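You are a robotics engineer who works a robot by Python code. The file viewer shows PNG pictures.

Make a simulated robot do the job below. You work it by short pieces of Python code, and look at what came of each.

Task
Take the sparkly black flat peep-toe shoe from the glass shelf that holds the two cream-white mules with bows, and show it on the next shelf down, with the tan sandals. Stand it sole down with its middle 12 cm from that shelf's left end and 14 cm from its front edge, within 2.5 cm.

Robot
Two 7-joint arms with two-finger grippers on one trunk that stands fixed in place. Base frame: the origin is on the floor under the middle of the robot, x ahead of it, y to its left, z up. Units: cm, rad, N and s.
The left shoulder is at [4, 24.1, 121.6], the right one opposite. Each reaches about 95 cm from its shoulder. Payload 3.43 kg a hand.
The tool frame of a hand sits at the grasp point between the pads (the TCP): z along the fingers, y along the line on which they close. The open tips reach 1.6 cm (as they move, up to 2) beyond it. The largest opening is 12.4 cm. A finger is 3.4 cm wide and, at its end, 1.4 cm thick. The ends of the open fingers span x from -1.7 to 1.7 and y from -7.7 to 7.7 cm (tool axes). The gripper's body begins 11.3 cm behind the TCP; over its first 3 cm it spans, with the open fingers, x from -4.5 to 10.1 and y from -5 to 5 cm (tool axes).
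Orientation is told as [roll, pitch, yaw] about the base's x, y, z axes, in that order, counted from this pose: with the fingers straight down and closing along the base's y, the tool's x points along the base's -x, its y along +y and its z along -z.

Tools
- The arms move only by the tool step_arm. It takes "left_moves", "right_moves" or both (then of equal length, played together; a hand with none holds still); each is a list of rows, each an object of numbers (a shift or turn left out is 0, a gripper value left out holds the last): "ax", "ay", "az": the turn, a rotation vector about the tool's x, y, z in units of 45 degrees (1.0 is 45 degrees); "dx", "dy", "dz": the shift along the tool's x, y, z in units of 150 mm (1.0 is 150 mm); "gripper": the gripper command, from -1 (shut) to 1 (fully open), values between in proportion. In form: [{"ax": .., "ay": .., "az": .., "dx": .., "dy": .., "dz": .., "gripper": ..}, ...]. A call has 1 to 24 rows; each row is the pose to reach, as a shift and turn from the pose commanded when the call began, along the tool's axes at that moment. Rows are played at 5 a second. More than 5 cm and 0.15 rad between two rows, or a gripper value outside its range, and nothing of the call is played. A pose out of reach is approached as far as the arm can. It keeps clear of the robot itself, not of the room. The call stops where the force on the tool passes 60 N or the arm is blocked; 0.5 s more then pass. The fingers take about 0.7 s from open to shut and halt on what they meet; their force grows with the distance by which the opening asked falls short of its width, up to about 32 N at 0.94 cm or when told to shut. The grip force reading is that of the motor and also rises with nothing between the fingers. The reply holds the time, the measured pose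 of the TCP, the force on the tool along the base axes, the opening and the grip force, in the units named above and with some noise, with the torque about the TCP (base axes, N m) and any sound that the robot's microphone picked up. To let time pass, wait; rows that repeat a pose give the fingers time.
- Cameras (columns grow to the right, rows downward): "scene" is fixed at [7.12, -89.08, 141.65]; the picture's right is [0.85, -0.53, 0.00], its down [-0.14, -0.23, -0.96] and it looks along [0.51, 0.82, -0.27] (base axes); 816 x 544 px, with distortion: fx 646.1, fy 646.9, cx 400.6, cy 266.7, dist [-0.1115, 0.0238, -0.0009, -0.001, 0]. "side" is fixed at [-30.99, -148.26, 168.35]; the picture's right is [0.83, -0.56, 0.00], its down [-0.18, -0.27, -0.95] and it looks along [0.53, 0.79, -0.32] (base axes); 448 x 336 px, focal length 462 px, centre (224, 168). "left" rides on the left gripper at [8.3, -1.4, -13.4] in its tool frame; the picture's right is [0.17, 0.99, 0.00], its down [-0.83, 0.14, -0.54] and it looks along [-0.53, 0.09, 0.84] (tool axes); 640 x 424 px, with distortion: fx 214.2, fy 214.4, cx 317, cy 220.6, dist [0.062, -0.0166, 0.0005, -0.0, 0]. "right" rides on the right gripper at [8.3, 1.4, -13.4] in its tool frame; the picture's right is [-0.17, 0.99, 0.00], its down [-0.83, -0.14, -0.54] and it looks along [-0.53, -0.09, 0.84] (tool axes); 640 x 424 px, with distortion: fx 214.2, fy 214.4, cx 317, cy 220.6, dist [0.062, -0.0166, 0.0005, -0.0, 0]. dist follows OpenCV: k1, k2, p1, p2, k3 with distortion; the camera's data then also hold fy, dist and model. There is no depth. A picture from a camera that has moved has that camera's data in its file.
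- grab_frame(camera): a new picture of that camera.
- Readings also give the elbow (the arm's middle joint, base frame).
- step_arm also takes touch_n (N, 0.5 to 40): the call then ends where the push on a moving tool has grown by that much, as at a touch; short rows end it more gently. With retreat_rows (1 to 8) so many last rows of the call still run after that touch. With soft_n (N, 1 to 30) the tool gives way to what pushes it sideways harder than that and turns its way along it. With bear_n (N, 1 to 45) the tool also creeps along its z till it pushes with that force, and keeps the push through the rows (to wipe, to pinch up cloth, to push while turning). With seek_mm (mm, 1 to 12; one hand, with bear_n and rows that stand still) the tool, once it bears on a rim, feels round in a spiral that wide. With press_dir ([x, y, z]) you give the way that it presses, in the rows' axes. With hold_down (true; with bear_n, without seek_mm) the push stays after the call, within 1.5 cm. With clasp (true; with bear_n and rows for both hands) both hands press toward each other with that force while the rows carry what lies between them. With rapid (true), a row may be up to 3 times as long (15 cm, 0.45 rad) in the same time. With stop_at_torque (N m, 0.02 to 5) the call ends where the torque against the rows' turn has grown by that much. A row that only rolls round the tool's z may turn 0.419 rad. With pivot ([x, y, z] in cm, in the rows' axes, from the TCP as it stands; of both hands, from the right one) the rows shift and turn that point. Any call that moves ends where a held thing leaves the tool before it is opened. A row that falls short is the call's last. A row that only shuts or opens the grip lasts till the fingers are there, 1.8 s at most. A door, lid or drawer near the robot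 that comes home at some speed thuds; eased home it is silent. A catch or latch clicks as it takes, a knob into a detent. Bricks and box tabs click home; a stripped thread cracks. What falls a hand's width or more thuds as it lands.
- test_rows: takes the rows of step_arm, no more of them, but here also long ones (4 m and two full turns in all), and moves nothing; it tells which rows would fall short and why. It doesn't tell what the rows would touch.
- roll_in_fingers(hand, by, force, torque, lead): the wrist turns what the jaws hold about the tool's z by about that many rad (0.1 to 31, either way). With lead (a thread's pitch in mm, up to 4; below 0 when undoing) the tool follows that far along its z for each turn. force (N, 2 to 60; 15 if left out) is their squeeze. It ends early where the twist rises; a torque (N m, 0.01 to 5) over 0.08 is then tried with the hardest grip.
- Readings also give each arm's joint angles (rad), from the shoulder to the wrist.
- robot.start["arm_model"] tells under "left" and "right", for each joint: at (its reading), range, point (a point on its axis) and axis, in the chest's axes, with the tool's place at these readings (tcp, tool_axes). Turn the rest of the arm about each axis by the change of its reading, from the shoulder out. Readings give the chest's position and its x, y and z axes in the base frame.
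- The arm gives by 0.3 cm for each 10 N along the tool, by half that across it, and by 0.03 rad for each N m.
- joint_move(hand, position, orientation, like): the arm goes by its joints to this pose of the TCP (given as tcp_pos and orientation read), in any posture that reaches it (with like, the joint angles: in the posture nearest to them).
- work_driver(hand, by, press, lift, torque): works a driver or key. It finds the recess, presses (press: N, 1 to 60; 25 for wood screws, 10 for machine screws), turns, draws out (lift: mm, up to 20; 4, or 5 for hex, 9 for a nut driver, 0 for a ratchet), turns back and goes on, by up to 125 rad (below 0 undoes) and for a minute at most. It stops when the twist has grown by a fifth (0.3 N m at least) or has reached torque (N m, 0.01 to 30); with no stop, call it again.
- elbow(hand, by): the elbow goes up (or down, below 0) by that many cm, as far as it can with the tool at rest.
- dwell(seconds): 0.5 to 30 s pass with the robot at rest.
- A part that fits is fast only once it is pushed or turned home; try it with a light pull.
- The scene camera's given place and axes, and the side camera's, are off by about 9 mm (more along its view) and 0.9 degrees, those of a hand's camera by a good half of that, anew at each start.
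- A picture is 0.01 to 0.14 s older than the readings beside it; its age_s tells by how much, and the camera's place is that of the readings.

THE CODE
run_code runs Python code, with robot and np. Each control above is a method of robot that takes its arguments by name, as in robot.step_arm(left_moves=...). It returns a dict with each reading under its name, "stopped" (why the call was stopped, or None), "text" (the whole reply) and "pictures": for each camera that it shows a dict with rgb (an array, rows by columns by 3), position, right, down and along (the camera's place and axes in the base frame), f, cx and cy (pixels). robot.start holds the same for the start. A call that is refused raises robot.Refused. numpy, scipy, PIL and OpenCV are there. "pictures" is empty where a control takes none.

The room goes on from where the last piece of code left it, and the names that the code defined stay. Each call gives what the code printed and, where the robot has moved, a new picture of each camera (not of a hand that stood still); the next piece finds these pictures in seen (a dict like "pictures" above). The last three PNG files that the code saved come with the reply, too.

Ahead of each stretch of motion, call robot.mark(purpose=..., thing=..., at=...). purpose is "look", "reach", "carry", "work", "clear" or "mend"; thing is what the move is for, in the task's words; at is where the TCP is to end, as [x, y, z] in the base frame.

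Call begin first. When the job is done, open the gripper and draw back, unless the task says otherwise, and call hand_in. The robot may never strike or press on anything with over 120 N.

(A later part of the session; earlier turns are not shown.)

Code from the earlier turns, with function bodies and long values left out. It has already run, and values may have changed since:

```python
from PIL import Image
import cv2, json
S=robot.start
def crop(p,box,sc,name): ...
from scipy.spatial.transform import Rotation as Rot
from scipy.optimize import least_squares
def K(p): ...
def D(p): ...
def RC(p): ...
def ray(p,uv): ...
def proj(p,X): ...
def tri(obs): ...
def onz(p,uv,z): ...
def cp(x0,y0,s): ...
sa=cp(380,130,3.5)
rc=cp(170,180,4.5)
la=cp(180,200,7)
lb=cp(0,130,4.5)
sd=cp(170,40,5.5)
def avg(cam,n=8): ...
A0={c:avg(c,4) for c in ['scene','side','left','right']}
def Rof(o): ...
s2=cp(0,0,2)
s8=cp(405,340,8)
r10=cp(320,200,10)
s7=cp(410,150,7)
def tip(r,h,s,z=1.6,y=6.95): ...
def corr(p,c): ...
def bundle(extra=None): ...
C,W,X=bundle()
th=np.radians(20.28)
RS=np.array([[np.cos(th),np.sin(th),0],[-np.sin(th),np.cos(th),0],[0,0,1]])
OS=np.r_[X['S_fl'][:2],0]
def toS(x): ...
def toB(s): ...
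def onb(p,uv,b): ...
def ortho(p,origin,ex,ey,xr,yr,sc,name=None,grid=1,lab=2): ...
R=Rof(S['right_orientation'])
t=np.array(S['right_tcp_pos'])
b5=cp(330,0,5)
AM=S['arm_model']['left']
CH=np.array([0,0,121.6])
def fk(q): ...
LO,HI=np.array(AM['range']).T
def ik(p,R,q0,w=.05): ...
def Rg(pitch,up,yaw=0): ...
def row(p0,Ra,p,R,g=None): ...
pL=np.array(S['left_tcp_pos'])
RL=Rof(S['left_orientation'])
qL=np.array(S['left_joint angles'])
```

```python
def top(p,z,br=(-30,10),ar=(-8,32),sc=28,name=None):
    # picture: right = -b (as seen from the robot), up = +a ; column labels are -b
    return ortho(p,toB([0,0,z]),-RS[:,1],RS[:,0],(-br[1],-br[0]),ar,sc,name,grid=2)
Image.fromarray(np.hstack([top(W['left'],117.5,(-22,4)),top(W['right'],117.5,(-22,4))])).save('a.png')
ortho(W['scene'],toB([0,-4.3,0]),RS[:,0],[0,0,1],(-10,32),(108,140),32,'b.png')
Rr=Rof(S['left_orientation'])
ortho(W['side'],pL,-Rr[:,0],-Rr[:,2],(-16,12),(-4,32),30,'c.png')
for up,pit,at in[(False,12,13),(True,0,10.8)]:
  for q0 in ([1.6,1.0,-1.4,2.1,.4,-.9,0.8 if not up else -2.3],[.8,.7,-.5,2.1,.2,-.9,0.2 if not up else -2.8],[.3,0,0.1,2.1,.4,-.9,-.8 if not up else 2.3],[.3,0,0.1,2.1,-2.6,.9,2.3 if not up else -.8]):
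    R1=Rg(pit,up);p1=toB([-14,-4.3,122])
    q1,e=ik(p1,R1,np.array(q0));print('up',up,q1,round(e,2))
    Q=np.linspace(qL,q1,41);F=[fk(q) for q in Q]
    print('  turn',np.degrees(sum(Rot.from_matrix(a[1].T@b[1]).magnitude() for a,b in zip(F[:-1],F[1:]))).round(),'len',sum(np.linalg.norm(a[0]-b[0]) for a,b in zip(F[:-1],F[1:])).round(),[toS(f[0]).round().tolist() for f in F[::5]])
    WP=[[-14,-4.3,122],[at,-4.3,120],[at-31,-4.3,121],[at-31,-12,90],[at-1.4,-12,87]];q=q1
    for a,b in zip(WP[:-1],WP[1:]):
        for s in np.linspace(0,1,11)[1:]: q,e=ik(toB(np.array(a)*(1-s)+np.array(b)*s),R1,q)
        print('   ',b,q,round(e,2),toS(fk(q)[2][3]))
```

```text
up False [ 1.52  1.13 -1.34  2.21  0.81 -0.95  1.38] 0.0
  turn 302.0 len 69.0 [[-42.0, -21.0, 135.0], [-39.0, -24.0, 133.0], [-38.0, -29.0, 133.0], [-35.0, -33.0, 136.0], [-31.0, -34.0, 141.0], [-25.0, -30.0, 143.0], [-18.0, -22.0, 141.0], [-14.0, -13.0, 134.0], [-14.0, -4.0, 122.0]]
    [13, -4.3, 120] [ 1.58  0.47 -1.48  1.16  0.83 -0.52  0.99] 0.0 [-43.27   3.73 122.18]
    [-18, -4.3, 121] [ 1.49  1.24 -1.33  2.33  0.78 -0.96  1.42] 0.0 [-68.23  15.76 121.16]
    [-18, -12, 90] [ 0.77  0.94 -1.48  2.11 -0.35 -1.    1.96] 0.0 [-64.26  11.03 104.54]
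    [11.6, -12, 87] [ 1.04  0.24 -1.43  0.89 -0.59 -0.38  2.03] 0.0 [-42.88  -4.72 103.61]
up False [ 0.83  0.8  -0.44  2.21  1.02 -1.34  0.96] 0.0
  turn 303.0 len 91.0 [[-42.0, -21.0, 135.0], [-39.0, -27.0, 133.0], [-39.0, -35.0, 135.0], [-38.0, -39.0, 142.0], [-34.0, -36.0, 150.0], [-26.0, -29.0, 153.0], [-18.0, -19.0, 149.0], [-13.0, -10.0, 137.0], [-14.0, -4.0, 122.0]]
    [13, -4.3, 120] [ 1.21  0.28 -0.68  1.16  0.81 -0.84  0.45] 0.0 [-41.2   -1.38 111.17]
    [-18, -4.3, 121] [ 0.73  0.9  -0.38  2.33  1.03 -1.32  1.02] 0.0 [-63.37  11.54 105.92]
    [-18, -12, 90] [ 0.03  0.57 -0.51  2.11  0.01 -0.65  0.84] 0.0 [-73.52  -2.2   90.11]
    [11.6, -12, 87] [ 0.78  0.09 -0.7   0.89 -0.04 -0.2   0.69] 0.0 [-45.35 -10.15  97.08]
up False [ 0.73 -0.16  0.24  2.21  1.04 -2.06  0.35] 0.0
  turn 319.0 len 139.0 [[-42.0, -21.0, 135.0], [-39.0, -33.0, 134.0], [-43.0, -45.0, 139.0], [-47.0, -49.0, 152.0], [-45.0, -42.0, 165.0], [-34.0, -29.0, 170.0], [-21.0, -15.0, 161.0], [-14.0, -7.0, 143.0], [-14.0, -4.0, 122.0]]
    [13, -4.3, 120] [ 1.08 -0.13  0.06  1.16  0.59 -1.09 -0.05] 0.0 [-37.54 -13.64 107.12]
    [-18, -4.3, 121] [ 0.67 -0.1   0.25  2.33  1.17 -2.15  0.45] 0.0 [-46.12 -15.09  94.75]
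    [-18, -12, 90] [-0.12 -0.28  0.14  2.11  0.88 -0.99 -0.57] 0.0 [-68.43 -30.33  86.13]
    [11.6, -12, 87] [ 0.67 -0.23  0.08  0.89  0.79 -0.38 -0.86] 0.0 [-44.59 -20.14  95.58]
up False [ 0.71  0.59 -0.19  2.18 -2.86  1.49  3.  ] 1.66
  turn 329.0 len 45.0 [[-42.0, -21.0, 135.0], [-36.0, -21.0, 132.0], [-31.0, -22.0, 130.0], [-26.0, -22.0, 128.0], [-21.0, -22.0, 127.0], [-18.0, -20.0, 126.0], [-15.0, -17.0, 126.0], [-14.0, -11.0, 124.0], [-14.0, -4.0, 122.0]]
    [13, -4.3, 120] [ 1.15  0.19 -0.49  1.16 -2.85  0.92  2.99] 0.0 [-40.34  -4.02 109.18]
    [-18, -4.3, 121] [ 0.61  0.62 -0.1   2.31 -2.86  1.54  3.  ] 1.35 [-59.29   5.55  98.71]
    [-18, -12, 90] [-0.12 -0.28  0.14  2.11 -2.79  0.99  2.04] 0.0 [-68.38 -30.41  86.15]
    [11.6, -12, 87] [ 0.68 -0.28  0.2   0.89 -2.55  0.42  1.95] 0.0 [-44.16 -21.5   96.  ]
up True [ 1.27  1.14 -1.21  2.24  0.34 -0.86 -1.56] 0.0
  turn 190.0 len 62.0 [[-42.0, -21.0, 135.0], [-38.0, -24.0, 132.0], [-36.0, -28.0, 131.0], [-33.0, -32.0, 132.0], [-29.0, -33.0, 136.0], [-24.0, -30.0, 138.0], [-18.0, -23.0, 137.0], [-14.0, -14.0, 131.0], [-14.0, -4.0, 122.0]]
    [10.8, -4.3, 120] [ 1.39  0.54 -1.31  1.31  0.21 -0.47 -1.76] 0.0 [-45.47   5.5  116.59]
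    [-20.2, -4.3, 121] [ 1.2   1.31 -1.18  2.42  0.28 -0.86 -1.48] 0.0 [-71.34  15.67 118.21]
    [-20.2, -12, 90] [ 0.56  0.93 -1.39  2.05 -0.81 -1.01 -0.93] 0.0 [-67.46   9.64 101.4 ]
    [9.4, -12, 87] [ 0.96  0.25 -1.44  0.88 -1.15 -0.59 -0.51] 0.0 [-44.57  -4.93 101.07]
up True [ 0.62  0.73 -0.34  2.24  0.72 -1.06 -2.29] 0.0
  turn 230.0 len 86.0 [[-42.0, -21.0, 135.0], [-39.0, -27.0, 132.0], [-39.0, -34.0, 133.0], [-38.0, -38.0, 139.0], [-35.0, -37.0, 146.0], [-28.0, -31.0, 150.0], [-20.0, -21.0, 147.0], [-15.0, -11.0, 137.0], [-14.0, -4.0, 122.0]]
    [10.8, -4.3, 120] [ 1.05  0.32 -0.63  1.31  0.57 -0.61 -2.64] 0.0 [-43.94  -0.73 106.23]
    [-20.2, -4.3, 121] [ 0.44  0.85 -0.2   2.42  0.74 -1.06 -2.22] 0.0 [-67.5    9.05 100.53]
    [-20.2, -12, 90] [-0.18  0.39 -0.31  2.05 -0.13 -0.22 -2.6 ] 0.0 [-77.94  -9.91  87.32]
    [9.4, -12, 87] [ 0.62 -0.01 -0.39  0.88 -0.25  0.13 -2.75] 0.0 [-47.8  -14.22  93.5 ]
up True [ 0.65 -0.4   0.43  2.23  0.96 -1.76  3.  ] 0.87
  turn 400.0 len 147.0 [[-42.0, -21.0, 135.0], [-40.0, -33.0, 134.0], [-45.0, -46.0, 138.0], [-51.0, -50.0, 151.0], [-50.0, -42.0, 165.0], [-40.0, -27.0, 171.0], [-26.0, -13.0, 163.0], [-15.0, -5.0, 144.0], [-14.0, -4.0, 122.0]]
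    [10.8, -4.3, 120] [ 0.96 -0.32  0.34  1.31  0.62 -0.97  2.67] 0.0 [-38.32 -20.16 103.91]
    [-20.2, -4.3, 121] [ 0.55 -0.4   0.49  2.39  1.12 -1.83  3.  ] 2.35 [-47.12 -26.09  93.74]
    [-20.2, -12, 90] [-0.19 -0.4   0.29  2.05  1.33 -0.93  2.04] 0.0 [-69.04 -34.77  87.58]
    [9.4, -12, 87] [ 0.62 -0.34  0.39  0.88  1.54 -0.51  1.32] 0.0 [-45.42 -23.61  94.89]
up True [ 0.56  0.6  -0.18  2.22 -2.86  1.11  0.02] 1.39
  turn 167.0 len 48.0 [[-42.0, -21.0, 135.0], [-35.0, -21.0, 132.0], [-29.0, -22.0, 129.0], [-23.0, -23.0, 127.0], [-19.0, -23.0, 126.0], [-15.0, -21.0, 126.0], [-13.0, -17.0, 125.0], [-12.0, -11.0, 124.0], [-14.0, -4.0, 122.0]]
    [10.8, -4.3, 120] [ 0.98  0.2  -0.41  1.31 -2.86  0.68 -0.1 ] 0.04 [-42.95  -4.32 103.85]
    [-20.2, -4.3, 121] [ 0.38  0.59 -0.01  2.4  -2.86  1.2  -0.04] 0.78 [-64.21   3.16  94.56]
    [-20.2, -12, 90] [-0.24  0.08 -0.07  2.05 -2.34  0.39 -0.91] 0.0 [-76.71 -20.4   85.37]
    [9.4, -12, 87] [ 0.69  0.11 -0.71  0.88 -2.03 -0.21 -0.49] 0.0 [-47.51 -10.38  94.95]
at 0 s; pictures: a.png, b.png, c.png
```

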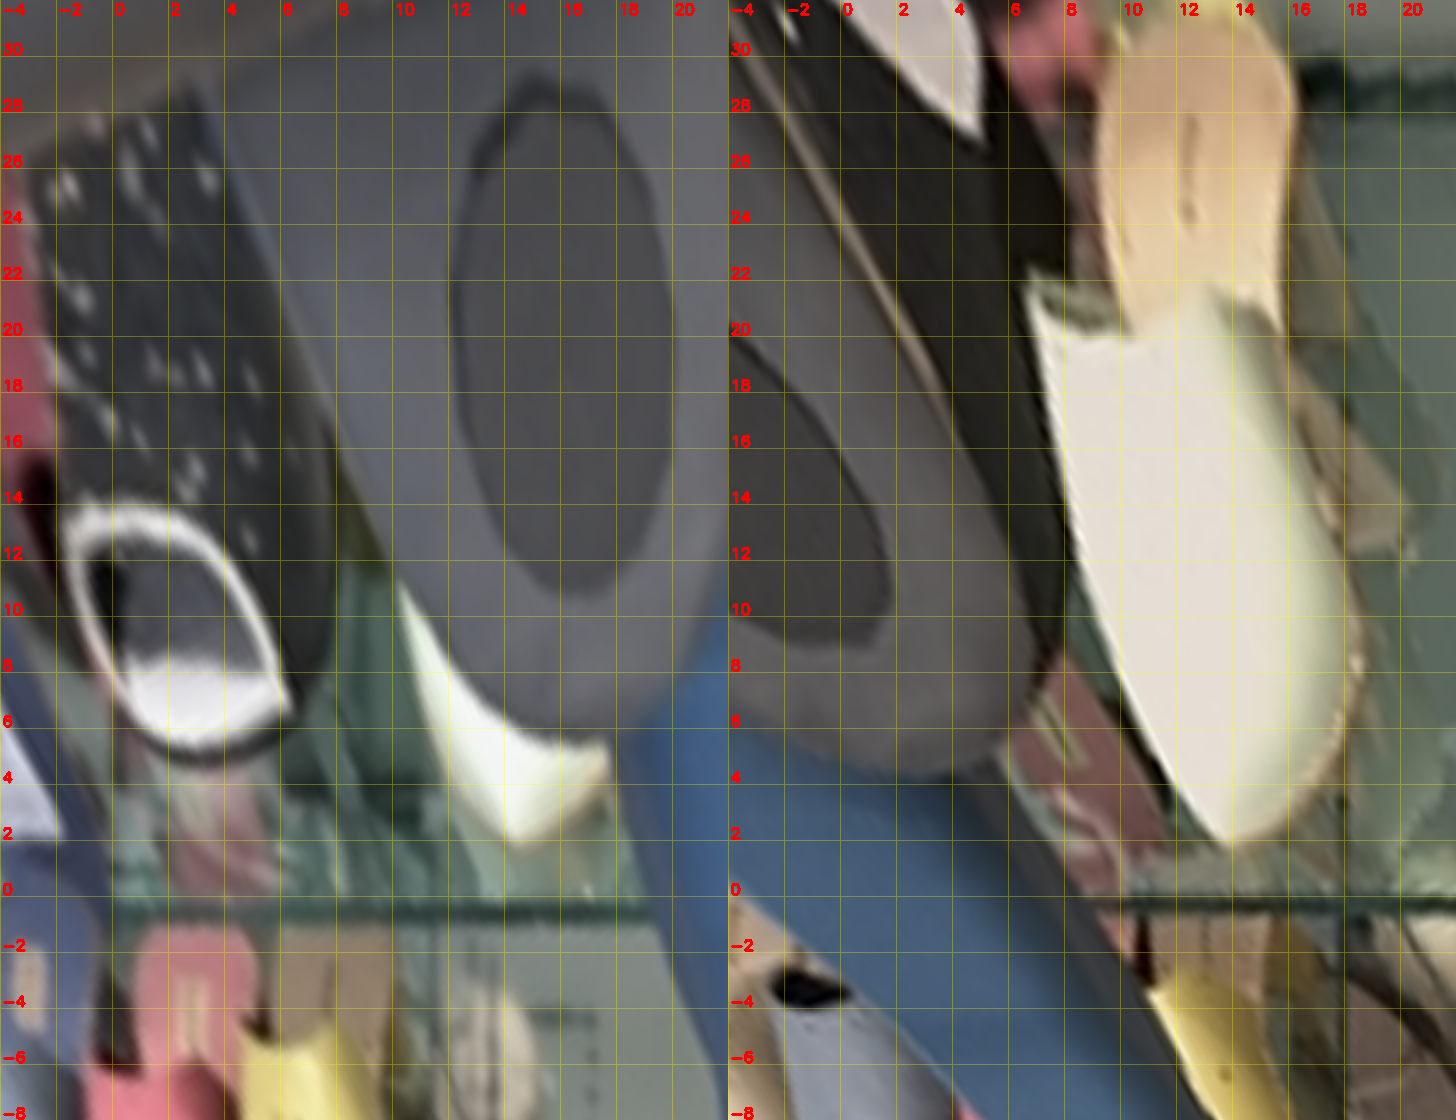

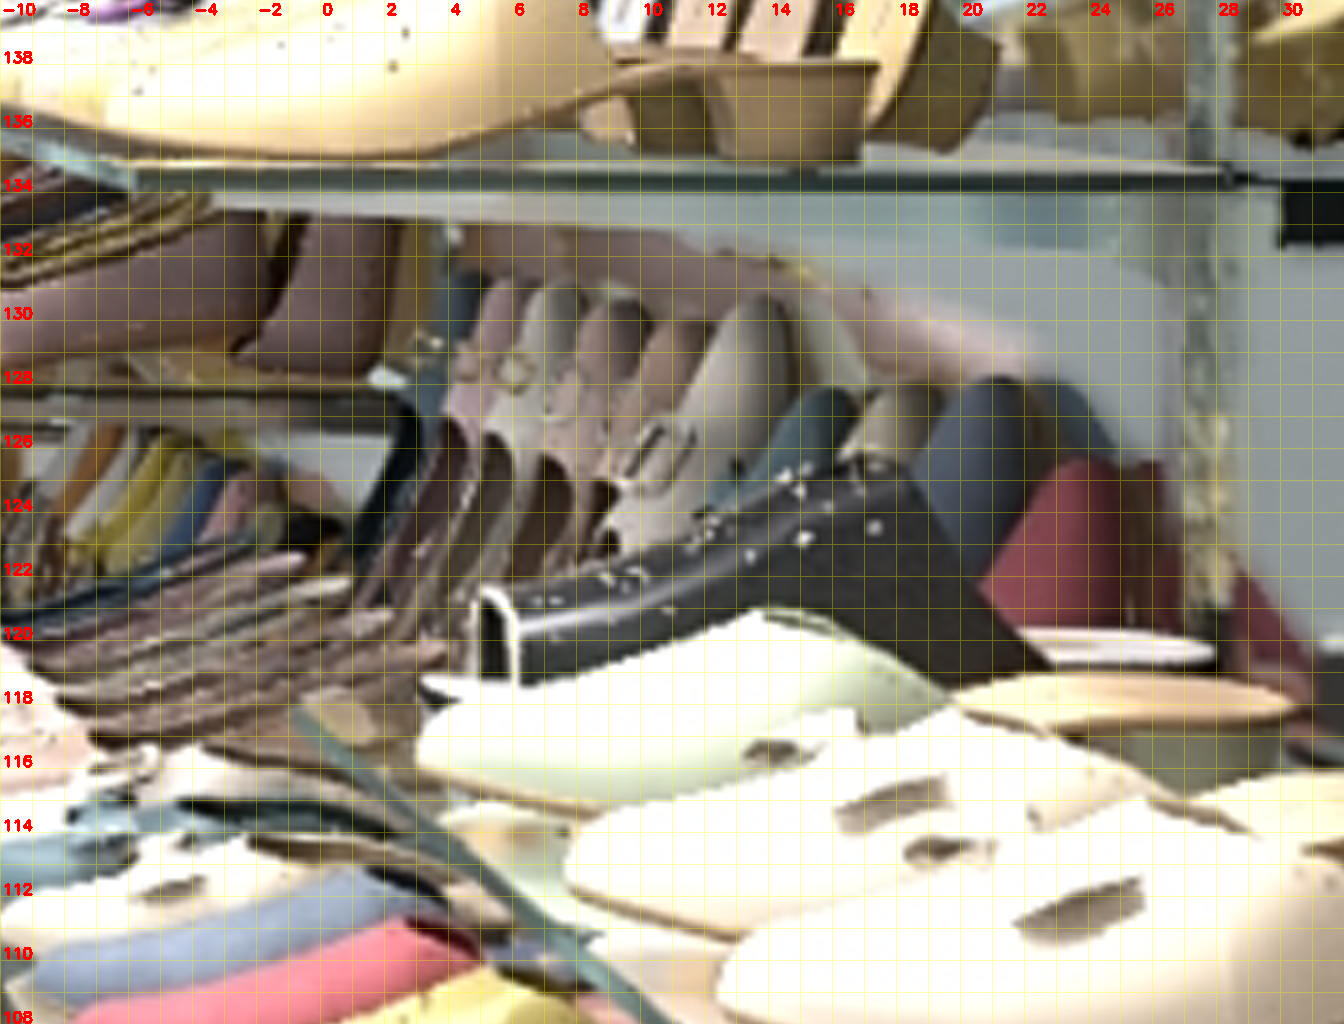

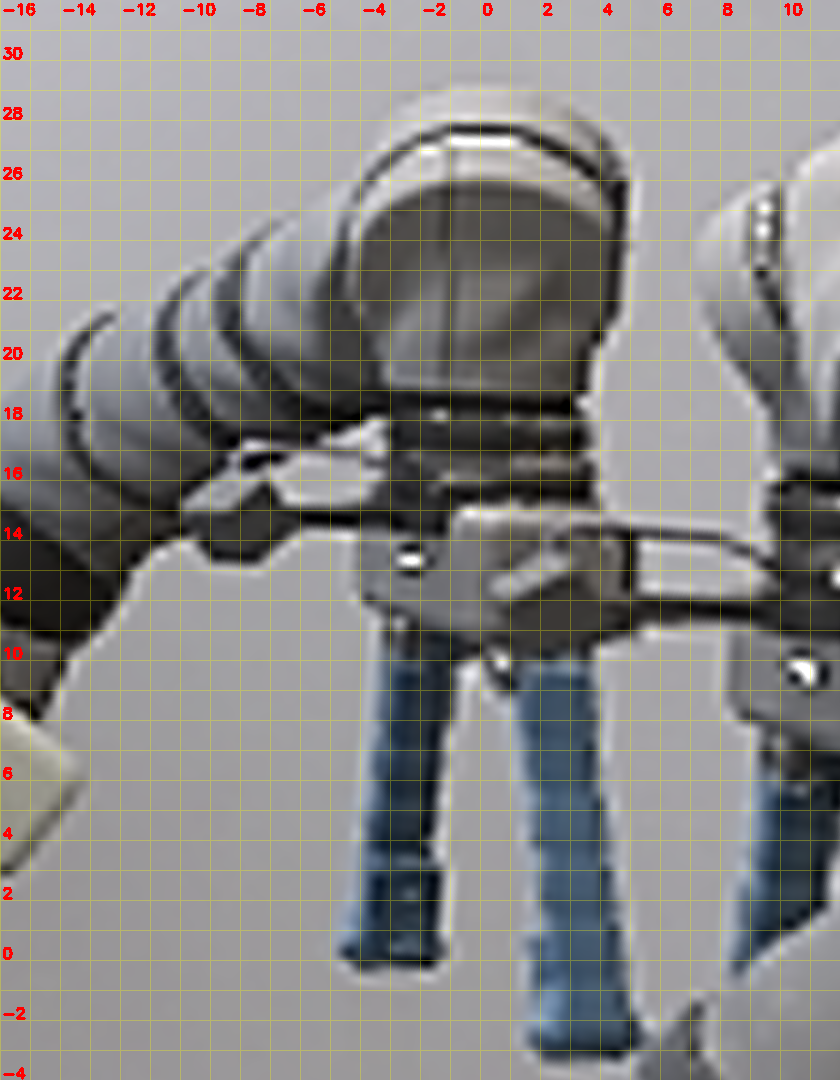

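```python
from scipy.spatial import cKDTree
def box(x,y,z,st=1.5):
    g=[np.linspace(a,b,max(2,int(np.ceil((b-a)/st))+1)) for a,b in(x,y,z)];return np.stack(np.meshgrid(*g),-1).reshape(-1,3)
def hand_pts(sgn=-1,gap=12.4):
    P=[box((-4.5,2.5),(-5,5),(-16,-11.3),2.5),box((2.5,10.6),(1.4*sgn-2.8,1.4*sgn+2.8),(-17,-13),2),box((-4.7,4.7),(-4.7,4.7),(-29,-18),3)]
    for s in(-1,1):
        for t in np.linspace(0,1,10):
            y=4+(gap/2+.75-4)*t;P.append(box((-1.7,1.7),(s*y-.8,s*y+.8),(-11+12.7*t,-11+12.7*t+.01),3.4))
    return np.vstack(P)
HL=hand_pts(-1);HRw=hand_pts(1)@Rof(S['right_orientation']).T+S['right_tcp_pos'];TR=cKDTree(HRw)
BOX={'overhang':([-6.2,-5,133.9],[28,90,146]),'brk':([-2.8,-4.5,132.5],[28,-3,134]),'mule':([0.3,-63,116.1],[28,0.6,117]),'muleshoes':([0,-45,117],[28,-10.4,124]),'yellow':([-6.1,-4.8,101.5],[28,90,110]),'sand':([0,-63,83.2],[28,0,84.05]),'pump':([0,-52,84],[25,-19.3,98]),'up':([0,-63,147],[28,0,165]),'low':([-6,-4.8,68],[28,90,77])}
def clear(p,R,H=HL):
    Pw=H@R.T+p;Ps=toS(Pw);d={'right':TR.query(Pw)[0].min()}
    for k,(lo,hi) in BOX.items(): d[k]=np.linalg.norm(np.maximum(0,np.maximum(lo-Ps,Ps-hi)),axis=1).min()
    return d
def pathinfo(Q):
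    F=[fk(q) for q in Q];cl=[clear(f[0],f[1]) for f in F]
    return dict(turn=np.degrees(sum(Rot.from_matrix(a[1].T@b[1]).magnitude() for a,b in zip(F[:-1],F[1:]))).round(),len=sum(np.linalg.norm(a[0]-b[0]) for a,b in zip(F[:-1],F[1:])).round(),**{k:round(min(c[k] for c in cl),1) for k in ['right','overhang','mule','muleshoes']})
for a in(-14,-10,-7):
  for q0 in ([1.27,1.14,-1.21,2.24,.34,-.86,-1.56],[1.7,1.1,-1.5,2.2,.6,-.8,-1.56],[2.1,1.0,-1.8,2.2,.8,-.8,-1.56],[.9,1,-.8,2.2,.5,-.9,-1.9]):
    q1,e=ik(toB([a,-4,121]),Rg(3,True),np.array(q0))
    print(a,q1,round(e,2),pathinfo(np.linspace(qL,q1,31)))
```

```text
-14 [ 1.3   1.15 -1.24  2.24  0.42 -0.86 -1.61] 0.0 {'turn': np.float64(192.0), 'len': np.float64(63.0), 'right': np.float64(0.5), 'overhang': np.float64(4.5), 'mule': np.float64(12.7), 'muleshoes': np.float64(12.2)}
-14 [ 1.54  1.17 -1.51  2.24  0.34 -0.84 -1.46] 0.0 {'turn': np.float64(185.0), 'len': np.float64(60.0), 'right': np.float64(0.2), 'overhang': np.float64(4.7), 'mule': np.float64(12.6), 'muleshoes': np.float64(11.7)}
-14 [ 1.78  1.16 -1.78  2.24  0.26 -0.83 -1.31] 0.0 {'turn': np.float64(179.0), 'len': np.float64(57.0), 'right': np.float64(1.2), 'overhang': np.float64(5.1), 'mule': np.float64(12.5), 'muleshoes': np.float64(11.3)}
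-14 [ 0.93  1.04 -0.79  2.24  0.58 -0.93 -1.89] 0.0 {'turn': np.float64(207.0), 'len': np.float64(71.0), 'right': np.float64(0.3), 'overhang': np.float64(4.1), 'mule': np.float64(12.9), 'muleshoes': np.float64(12.2)}
-10 [ 1.33  1.05 -1.26  2.12  0.42 -0.83 -1.64] 0.0 {'turn': np.float64(192.0), 'len': np.float64(67.0), 'right': np.float64(0.5), 'overhang': np.float64(1.3), 'mule': np.float64(9.0), 'muleshoes': np.float64(8.2)}
-10 [ 1.53  1.07 -1.5   2.12  0.34 -0.81 -1.48] 0.0 {'turn': np.float64(185.0), 'len': np.float64(63.0), 'right': np.float64(0.4), 'overhang': np.float64(2.1), 'mule': np.float64(9.0), 'muleshoes': np.float64(8.2)}
-10 [ 1.74  1.06 -1.75  2.12  0.26 -0.8  -1.31] 0.0 {'turn': np.float64(179.0), 'len': np.float64(60.0), 'right': np.float64(1.2), 'overhang': np.float64(3.2), 'mule': np.float64(9.0), 'muleshoes': np.float64(8.2)}
-10 [ 0.99  0.94 -0.83  2.12  0.58 -0.91 -1.95] 0.0 {'turn': np.float64(208.0), 'len': np.float64(75.0), 'right': np.float64(0.1), 'overhang': np.float64(1.2), 'mule': np.float64(9.0), 'muleshoes': np.float64(8.2)}
-7 [ 1.35  0.98 -1.27  2.02  0.42 -0.81 -1.67] 0.0 {'turn': np.float64(192.0), 'len': np.float64(69.0), 'right': np.float64(0.3), 'overhang': np.float64(0.7), 'mule': np.float64(6.1), 'muleshoes': np.float64(5.2)}
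-7 [ 1.53  1.   -1.5   2.02  0.34 -0.78 -1.5 ] 0.0 {'turn': np.float64(185.0), 'len': np.float64(66.0), 'right': np.float64(0.4), 'overhang': np.float64(1.8), 'mule': np.float64(6.1), 'muleshoes': np.float64(5.2)}
-7 [ 1.71  0.99 -1.73  2.02  0.25 -0.77 -1.33] 0.0 {'turn': np.float64(179.0), 'len': np.float64(63.0), 'right': np.float64(1.1), 'overhang': np.float64(3.0), 'mule': np.float64(6.1), 'muleshoes': np.float64(5.2)}
-7 [ 1.03  0.87 -0.86  2.02  0.57 -0.88 -1.99] 0.0 {'turn': np.float64(208.0), 'len': np.float64(78.0), 'right': np.float64(0.4), 'overhang': np.float64(0.0), 'mule': np.float64(6.1), 'muleshoes': np.float64(5.2)}
at 0 s; pictures: none, as the robot has not moved
```

```python
from math import comb
pPre=toB([-9,-4,121]);RG=Rg(3,True)
q1,e=ik(pPre,RG,np.array([1.53,1.07,-1.5,2.12,.34,-.81,-1.48]))
ss=np.linspace(0,1,25);Bz=np.array([[comb(5,k)*s**k*(1-s)**(5-k) for k in range(6)] for s in ss])
HLs=HL[::2]
def mk(x): return Bz@np.vstack([qL,x.reshape(5,7)])
def cost(x):
    Q=mk(x);F=[fk(q) for q in Q];r=[]
    r+=list((F[-1][0]-pPre)*10)+list(Rot.from_matrix(F[-1][1]@RG.T).as_rotvec()*300)
    Pp=np.array([f[0] for f in F]);RR=Rot.from_matrix(np.array([f[1] for f in F]))
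    r+=list(np.diff(Pp,axis=0).ravel()*1.0)+list((RR[1:]*RR[:-1].inv()).as_rotvec().ravel()*18)
    r+=list((np.diff(Q,axis=0)*[16,16,16,16,8,8,8]).ravel())
    for f in F[1:]:
        c=clear(f[0],f[1],HLs);r+=[3*max(0,6-c['right']),3*max(0,6-c['overhang']),3*max(0,6-c['muleshoes'])]
    return np.array(r)
sol=least_squares(cost,np.linspace(qL,q1,6)[1:].ravel(),max_nfev=25)
Q=mk(sol.x);print(pathinfo(Q))
for q in Q[::2]:
    f=fk(q);print(q,toS(f[0]),f[1][:,2]@RS,toS(f[2][3]))
```

```text
{'turn': np.float64(163.0), 'len': np.float64(40.0), 'right': np.float64(8.2), 'overhang': np.float64(6.2), 'mule': np.float64(8.0), 'muleshoes': np.float64(7.2)}
[ 2.47  0.66 -1.49  1.83 -1.65  2.49 -2.67] [-42.19 -20.55 135.3 ] [ 0. -0. -1.] [-59.6    4.43 145.87]
[ 2.43  0.75 -1.55  1.82 -1.5   2.26 -2.47] [-39.1  -19.26 133.99] [ 0.04 -0.17 -0.98] [-60.65   6.83 143.58]
[ 2.39  0.83 -1.61  1.82 -1.37  2.02 -2.3 ] [-36.03 -18.11 132.71] [ 0.1  -0.33 -0.94] [-61.93   8.92 141.27]
[ 2.36  0.92 -1.68  1.82 -1.25  1.79 -2.14] [-32.93 -16.96 131.47] [ 0.19 -0.47 -0.86] [-63.33  10.69 138.93]
[ 2.32  0.99 -1.74  1.84 -1.13  1.55 -2.  ] [-29.81 -15.75 130.24] [ 0.29 -0.58 -0.76] [-64.73  12.12 136.62]
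[ 2.28  1.06 -1.81  1.86 -1.01  1.3  -1.88] [-26.7  -14.46 128.99] [ 0.4  -0.66 -0.64] [-66.01  13.22 134.44]
[ 2.24  1.11 -1.87  1.88 -0.89  1.04 -1.76] [-23.63 -13.14 127.76] [ 0.51 -0.7  -0.51] [-67.05  14.01 132.51]
[ 2.19  1.15 -1.94  1.92 -0.75  0.77 -1.66] [-20.65 -11.77 126.59] [ 0.63 -0.69 -0.37] [-67.71  14.53 130.92]
[ 2.15  1.17 -1.99  1.96 -0.61  0.48 -1.55] [-17.81 -10.35 125.5 ] [ 0.74 -0.63 -0.24] [-67.84  14.82 129.74]
[ 2.1   1.16 -2.03  2.   -0.45  0.18 -1.45] [-15.16  -8.84 124.42] [ 0.84 -0.52 -0.14] [-67.32  14.94 129.01]
[ 2.06  1.13 -2.06  2.04 -0.27 -0.14 -1.34] [-12.78  -7.24 123.29] [ 0.92 -0.37 -0.07] [-66.02  14.86 128.72]
[ 2.02  1.08 -2.07  2.07 -0.07 -0.47 -1.22] [-10.72  -5.61 122.09] [ 0.98 -0.2  -0.04] [-63.89  14.51 128.81]
[ 1.98  0.99 -2.06  2.08  0.14 -0.79 -1.07] [ -9.01  -4.   121.01] [ 1.   -0.   -0.05] [-60.94  13.73 129.24]
at 0 s; pictures: none, as the robot has not moved
```

```python
Fp=[fk(q)[:2] for q in Q[1:]];Fp[-1]=(pPre,RG)
print(np.round([Rot.from_matrix(a[1].T@b[1]).magnitude() for a,b in zip([(pL,RL)]+Fp[:-1],Fp)],3))
rest=[[11,-4,119.7],[-19.5,-4,121],[-19.5,-8,110],[-19.5,-12,90],[9.6,-12,87],[-10,-12,89]]
for idx in ([1,3,5,7,9,11,12,13,14,15,16,17,18,19,20,21,22,23],):
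    rows=[row(pL,RL,*Fp[i]) for i in idx]+[row(pL,RL,toB(w),RG) for w in rest]
    print(robot.test_rows(left_moves=rows)['text'])
print(robot.test_rows(left_moves=[row(pL,RL,*f) for f in Fp])['text'])
```

```text
[0.11 0.11 0.11 0.12 0.12 0.12 0.12 0.12 0.12 0.12 0.12 0.12 0.12 0.12 0.12 0.12 0.12 0.12 0.12 0.12 0.12 0.12 0.12 0.13]
every row is in reach
every row is in reach
at 0 s; pictures: scene, side
```

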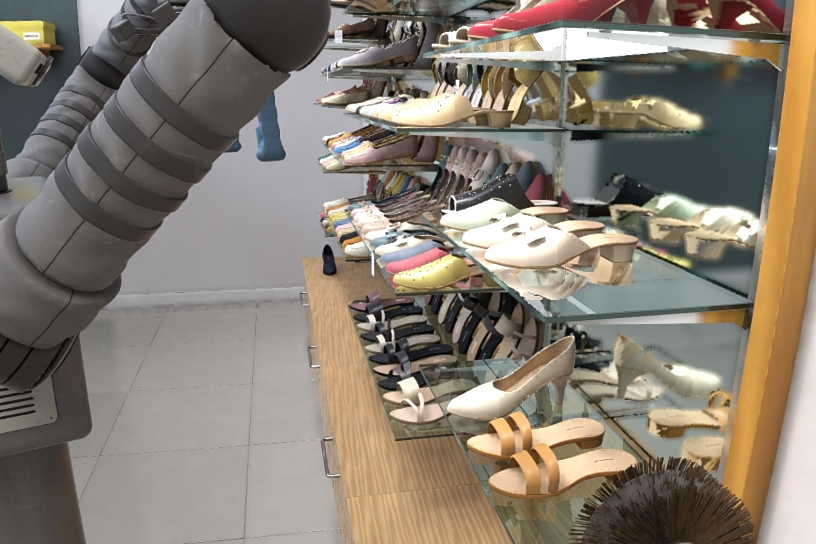

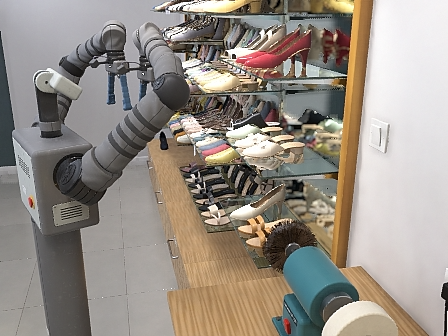

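```python
def G(w): return 2*w/12.4-1
def meas(n=6):
    rs=[robot.grab_frame(camera='side') for _ in range(n)]
    if 'left_tcp_pos' not in rs[0]: return None
    return np.mean([r['left_tcp_pos'] for r in rs],0),Rot.from_matrix([Rof(r['left_orientation']) for r in rs]).mean().as_matrix()
m=meas();print(m)
cmd=list(m) if m else [(pL+np.array(AM['tcp'])+CH)/2,RL]
def go(poses,gs=None,**kw):
    global cmd,last
    rows=[row(cmd[0],cmd[1],p,R,None if gs is None else gs[i]) for i,(p,R) in enumerate(poses)]
    last=robot.step_arm(left_moves=rows,**kw)
    cmd=list(poses[-1]) if not last['stopped'] else [np.array(last['left_tcp_pos']),Rof(last['left_orientation'])]
    print('\n'.join(l for l in last['text'].split('\n') if not l.startswith(('right','chest'))))
    print('stopped',last['stopped'],'shelf',toS(last['left_tcp_pos']),'rot err',np.degrees(Rot.from_matrix(poses[-1][1].T@Rof(last['left_orientation'])).as_rotvec()))
    return last
robot.mark(purpose='reach',thing='sparkly black flat peep-toe shoe',at=toB([11,-4,119.7]).tolist())
r=go(Fp,[G(w) for w in np.interp(range(24),[0,15,21,23],[12.4,12.4,10,10])])
```

```text
None
clock: 5.6
left_tcp_pos: [66.85, 18.49, 121.33]
left_orientation: [-0.779, 1.506, 1.944]
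left_wrist_force: [0.1, 0.4, 0.3]
left_torque: [-0.02, 0.0, -0.01]
left_finger_gap: 9.99
left_grasp_force: 0.1
left_joint angles: [0.784, 0.775, -0.513, 2.086, -2.861, 0.939, 0.279]
left_elbow: [25.26, 48.54, 104.22]
left hand out of reach, approached as far as the arm can: row 24 (row 24: joint 5 at its end (1 is at the shoulder); short by 0.8 cm and 0.087 rad)
left joints allow a turn about the tool's z of: [3.316, -3.142]
stopped None shelf [ -9.62  -4.42 121.33] rot err [-3.63  0.44  2.79]
at 6 s; pictures: scene, left, side
```

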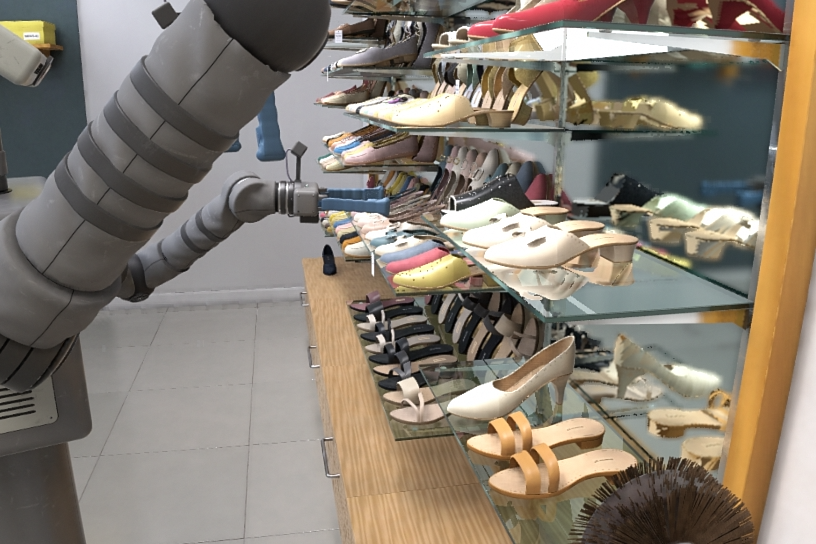

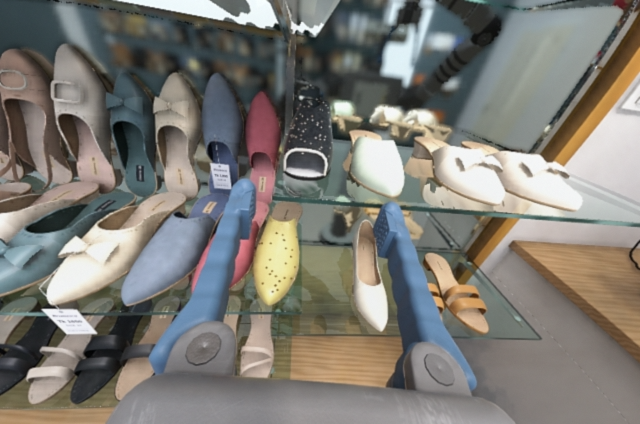

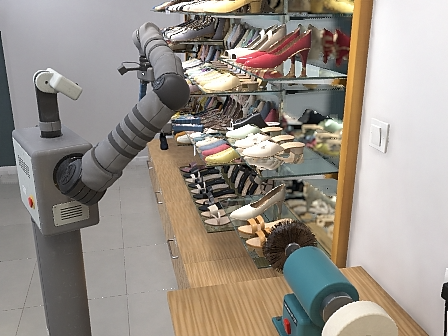

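```python
r1=r;cmd=[np.array(r['left_tcp_pos']),Rof(r['left_orientation'])]
qn=np.array(r['left_joint angles']);print(fk(qn)[0],cmd[0])
A1={c:avg(c,4) for c in ['scene','side','left','right']}
for a in(-5,-2,1,4,7,11):
    print(a,robot.test_rows(left_moves=[row(*cmd,toB([a,-4,119.7]),RG)])['text'])
rest=[[11,-4,119.7],[5,-4,121],[0,-4,121],[-5,-4,121],[-10,-4,121],[-15,-4,121],[-19.5,-4,121],[-19.5,-8,116],[-19.5,-10,110],[-19.5,-12,100],[-19.5,-12,90],[9.6,-12,87],[-10,-12,89]]
print(robot.test_rows(left_moves=[row(*cmd,toB(w),RG) for w in rest])['text'])
def scan(p,R,q0):
    out=[]
    q=q0.copy()
    for j3 in np.arange(-1.4,.5,.3):
        def f(q):
            t,Rr,_=fk(q);return np.r_[t-p,30*Rot.from_matrix(Rr@R.T).as_rotvec(),q[2]-j3]
        s=least_squares(f,q0);out.append((round(j3,1),round(s.x[4],2),round(s.x[5],2),round(fk(s.x)[2][3][2])))
    return ' '.join('%g:%g,%g,z%g |'%o for o in out)
for w in rest: print(w,scan(toB(w),RG,qn))
crop(A1['left'],(240,60,420,230),8,'a.png')
crop(A1['left'],(0,0,640,424),2.5,'b.png')
ortho(corr(A1['scene'],C['scene']),toB([0,-4,0]),RS[:,0],[0,0,1],(-36,10),(110,140),32,'c.png')
```

```text
[ 66.84  18.46 121.37] [ 66.85  18.49 121.33]
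-5 left hand would fall short: row 1 (row 1: joint 5 at its end (1 is at the shoulder); short by 4.3 cm and 0.07 rad; another posture of the arm reaches the last pose)
-2 left hand would fall short: row 1 (row 1: joint 5 at its end (1 is at the shoulder); short by 6.8 cm and 0.07 rad; another posture of the arm reaches the last pose)
1 left hand would fall short: row 1 (row 1: joint 5 at its end (1 is at the shoulder); short by 9.3 cm and 0.07 rad; another posture of the arm reaches the last pose)
4 left hand would fall short: row 1 (row 1: joint 5 at its end (1 is at the shoulder); short by 12.0 cm and 0.07 rad; another posture of the arm reaches the last pose)
7 left hand would fall short: row 1 (row 1: joint 5 at its end (1 is at the shoulder); short by 14.5 cm and 0.07 rad; another posture of the arm reaches the last pose)
11 left hand would fall short: row 1 (row 1: joint 5 at its end (1 is at the shoulder); short by 17.7 cm and 0.07 rad; another posture of the arm reaches the last pose)
left hand would fall short: row 1, 2, 3, 4, 5, 6, 7, 8, 9, 10, 11, 12 (row 1: joint 5 at its end (1 is at the shoulder); short by 17.7 cm and 0.07 rad; another posture of the arm reaches the last pose)
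[11, -4, 119.7] -1.4:-3.05,0.48,z119 | -1.1:-2.92,0.53,z114 | -0.8:-2.86,0.61,z109 | -0.5:-2.85,0.72,z105 | -0.2:-2.91,0.84,z103 | 0.1:-3.01,0.95,z103 | 0.4:-3.12,1.04,z105 |
[5, -4, 121] -1.4:-3.09,0.62,z119 | -1.1:-2.99,0.67,z114 | -0.8:-2.93,0.75,z109 | -0.5:-2.92,0.87,z104 | -0.2:-2.98,1.01,z100 | 0.1:-3.09,1.15,z100 | 0.4:-3.22,1.26,z103 |
[0, -4, 121] -1.4:-3.14,0.7,z119 | -1.1:-3.04,0.75,z114 | -0.8:-2.98,0.83,z108 | -0.5:-2.95,0.95,z103 | -0.2:-3,1.11,z98 | 0.1:-3.12,1.29,z97 | 0.4:-3.27,1.42,z101 |
[-5, -4, 121] -1.4:-3.17,0.77,z119 | -1.1:-3.08,0.81,z114 | -0.8:-3.01,0.88,z109 | -0.5:-2.97,1,z102 | -0.2:-3,1.19,z97 | 0.1:-3.13,1.41,z95 | 0.4:-3.31,1.58,z99 |
[-10, -4, 121] -1.4:-3.2,0.82,z120 | -1.1:-3.11,0.85,z115 | -0.8:-3.04,0.92,z110 | -0.5:-2.98,1.03,z103 | -0.2:-2.99,1.23,z96 | 0.1:-3.12,1.5,z93 | 0.4:-3.34,1.73,z97 |
[-15, -4, 121] -1.4:-3.21,0.85,z120 | -1.1:-3.14,0.88,z116 | -0.8:-3.06,0.92,z112 | -0.5:-2.99,1.02,z106 | -0.2:-2.96,1.22,z97 | 0.1:-3.08,1.56,z92 | 0.4:-3.35,1.87,z96 |
[-19.5, -4, 121] -1.4:-3.22,0.86,z120 | -1.1:-3.16,0.88,z118 | -0.8:-3.09,0.91,z114 | -0.5:-3.01,0.98,z109 | -0.2:-2.92,1.15,z101 | 0.1:-3,1.55,z92 | 0.4:-3.32,1.98,z94 |
[-19.5, -8, 116] -1.4:-3.49,1.02,z117 | -1.1:-3.42,1.02,z114 | -0.8:-3.34,1.02,z109 | -0.5:-3.23,1.06,z103 | -0.2:-3.1,1.19,z94 | 0.1:-3.11,1.52,z88 | 0.4:-3.32,1.86,z93 |
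[-19.5, -10, 110] -1.4:-3.74,1.08,z113 | -1.1:-3.66,1.03,z109 | -0.8:-3.55,1,z104 | -0.5:-3.39,0.98,z98 | -0.2:-3.16,1.05,z89 | 0.1:-3.04,1.34,z86 | 0.4:-3.15,1.66,z92 |
[-19.5, -12, 100] -1.4:-4.08,1.07,z107 | -1.1:-3.99,0.96,z103 | -0.8:-3.85,0.84,z98 | -0.5:-3.58,0.71,z92 | -0.2:-3.09,0.71,z86 | 0.1:-2.79,1,z86 | 0.4:-2.83,1.36,z92 |
[-19.5, -12, 90] -1.4:-4.37,0.99,z102 | -1.1:-4.31,0.83,z98 | -0.8:-4.18,0.63,z94 | -0.5:-3.84,0.41,z90 | -0.2:-2.84,0.36,z86 | 0.1:-2.41,0.71,z86 | 0.4:-2.48,1.11,z89 |
[9.6, -12, 87] -1.4:-4.46,0.51,z101 | -1.1:-4.58,0.36,z98 | -0.8:-4.74,0.2,z96 | -0.5:-5.6,0.04,z94 | -0.2:-1.56,0.16,z93 | 0.1:-1.85,0.34,z94 | 0.4:-4.96,-0.5,z95 |
[-10, -12, 89] -1.4:-4.26,0.87,z101 | -1.1:-4.19,0.69,z96 | -0.8:-4.04,0.51,z92 | -0.5:-3.57,0.33,z88 | -0.2:-2.71,0.37,z85 | 0.1:-2.45,0.66,z86 | 0.4:-2.51,0.96,z90 |
at 6 s; pictures: scene, side, a.png, b.png, c.png
```

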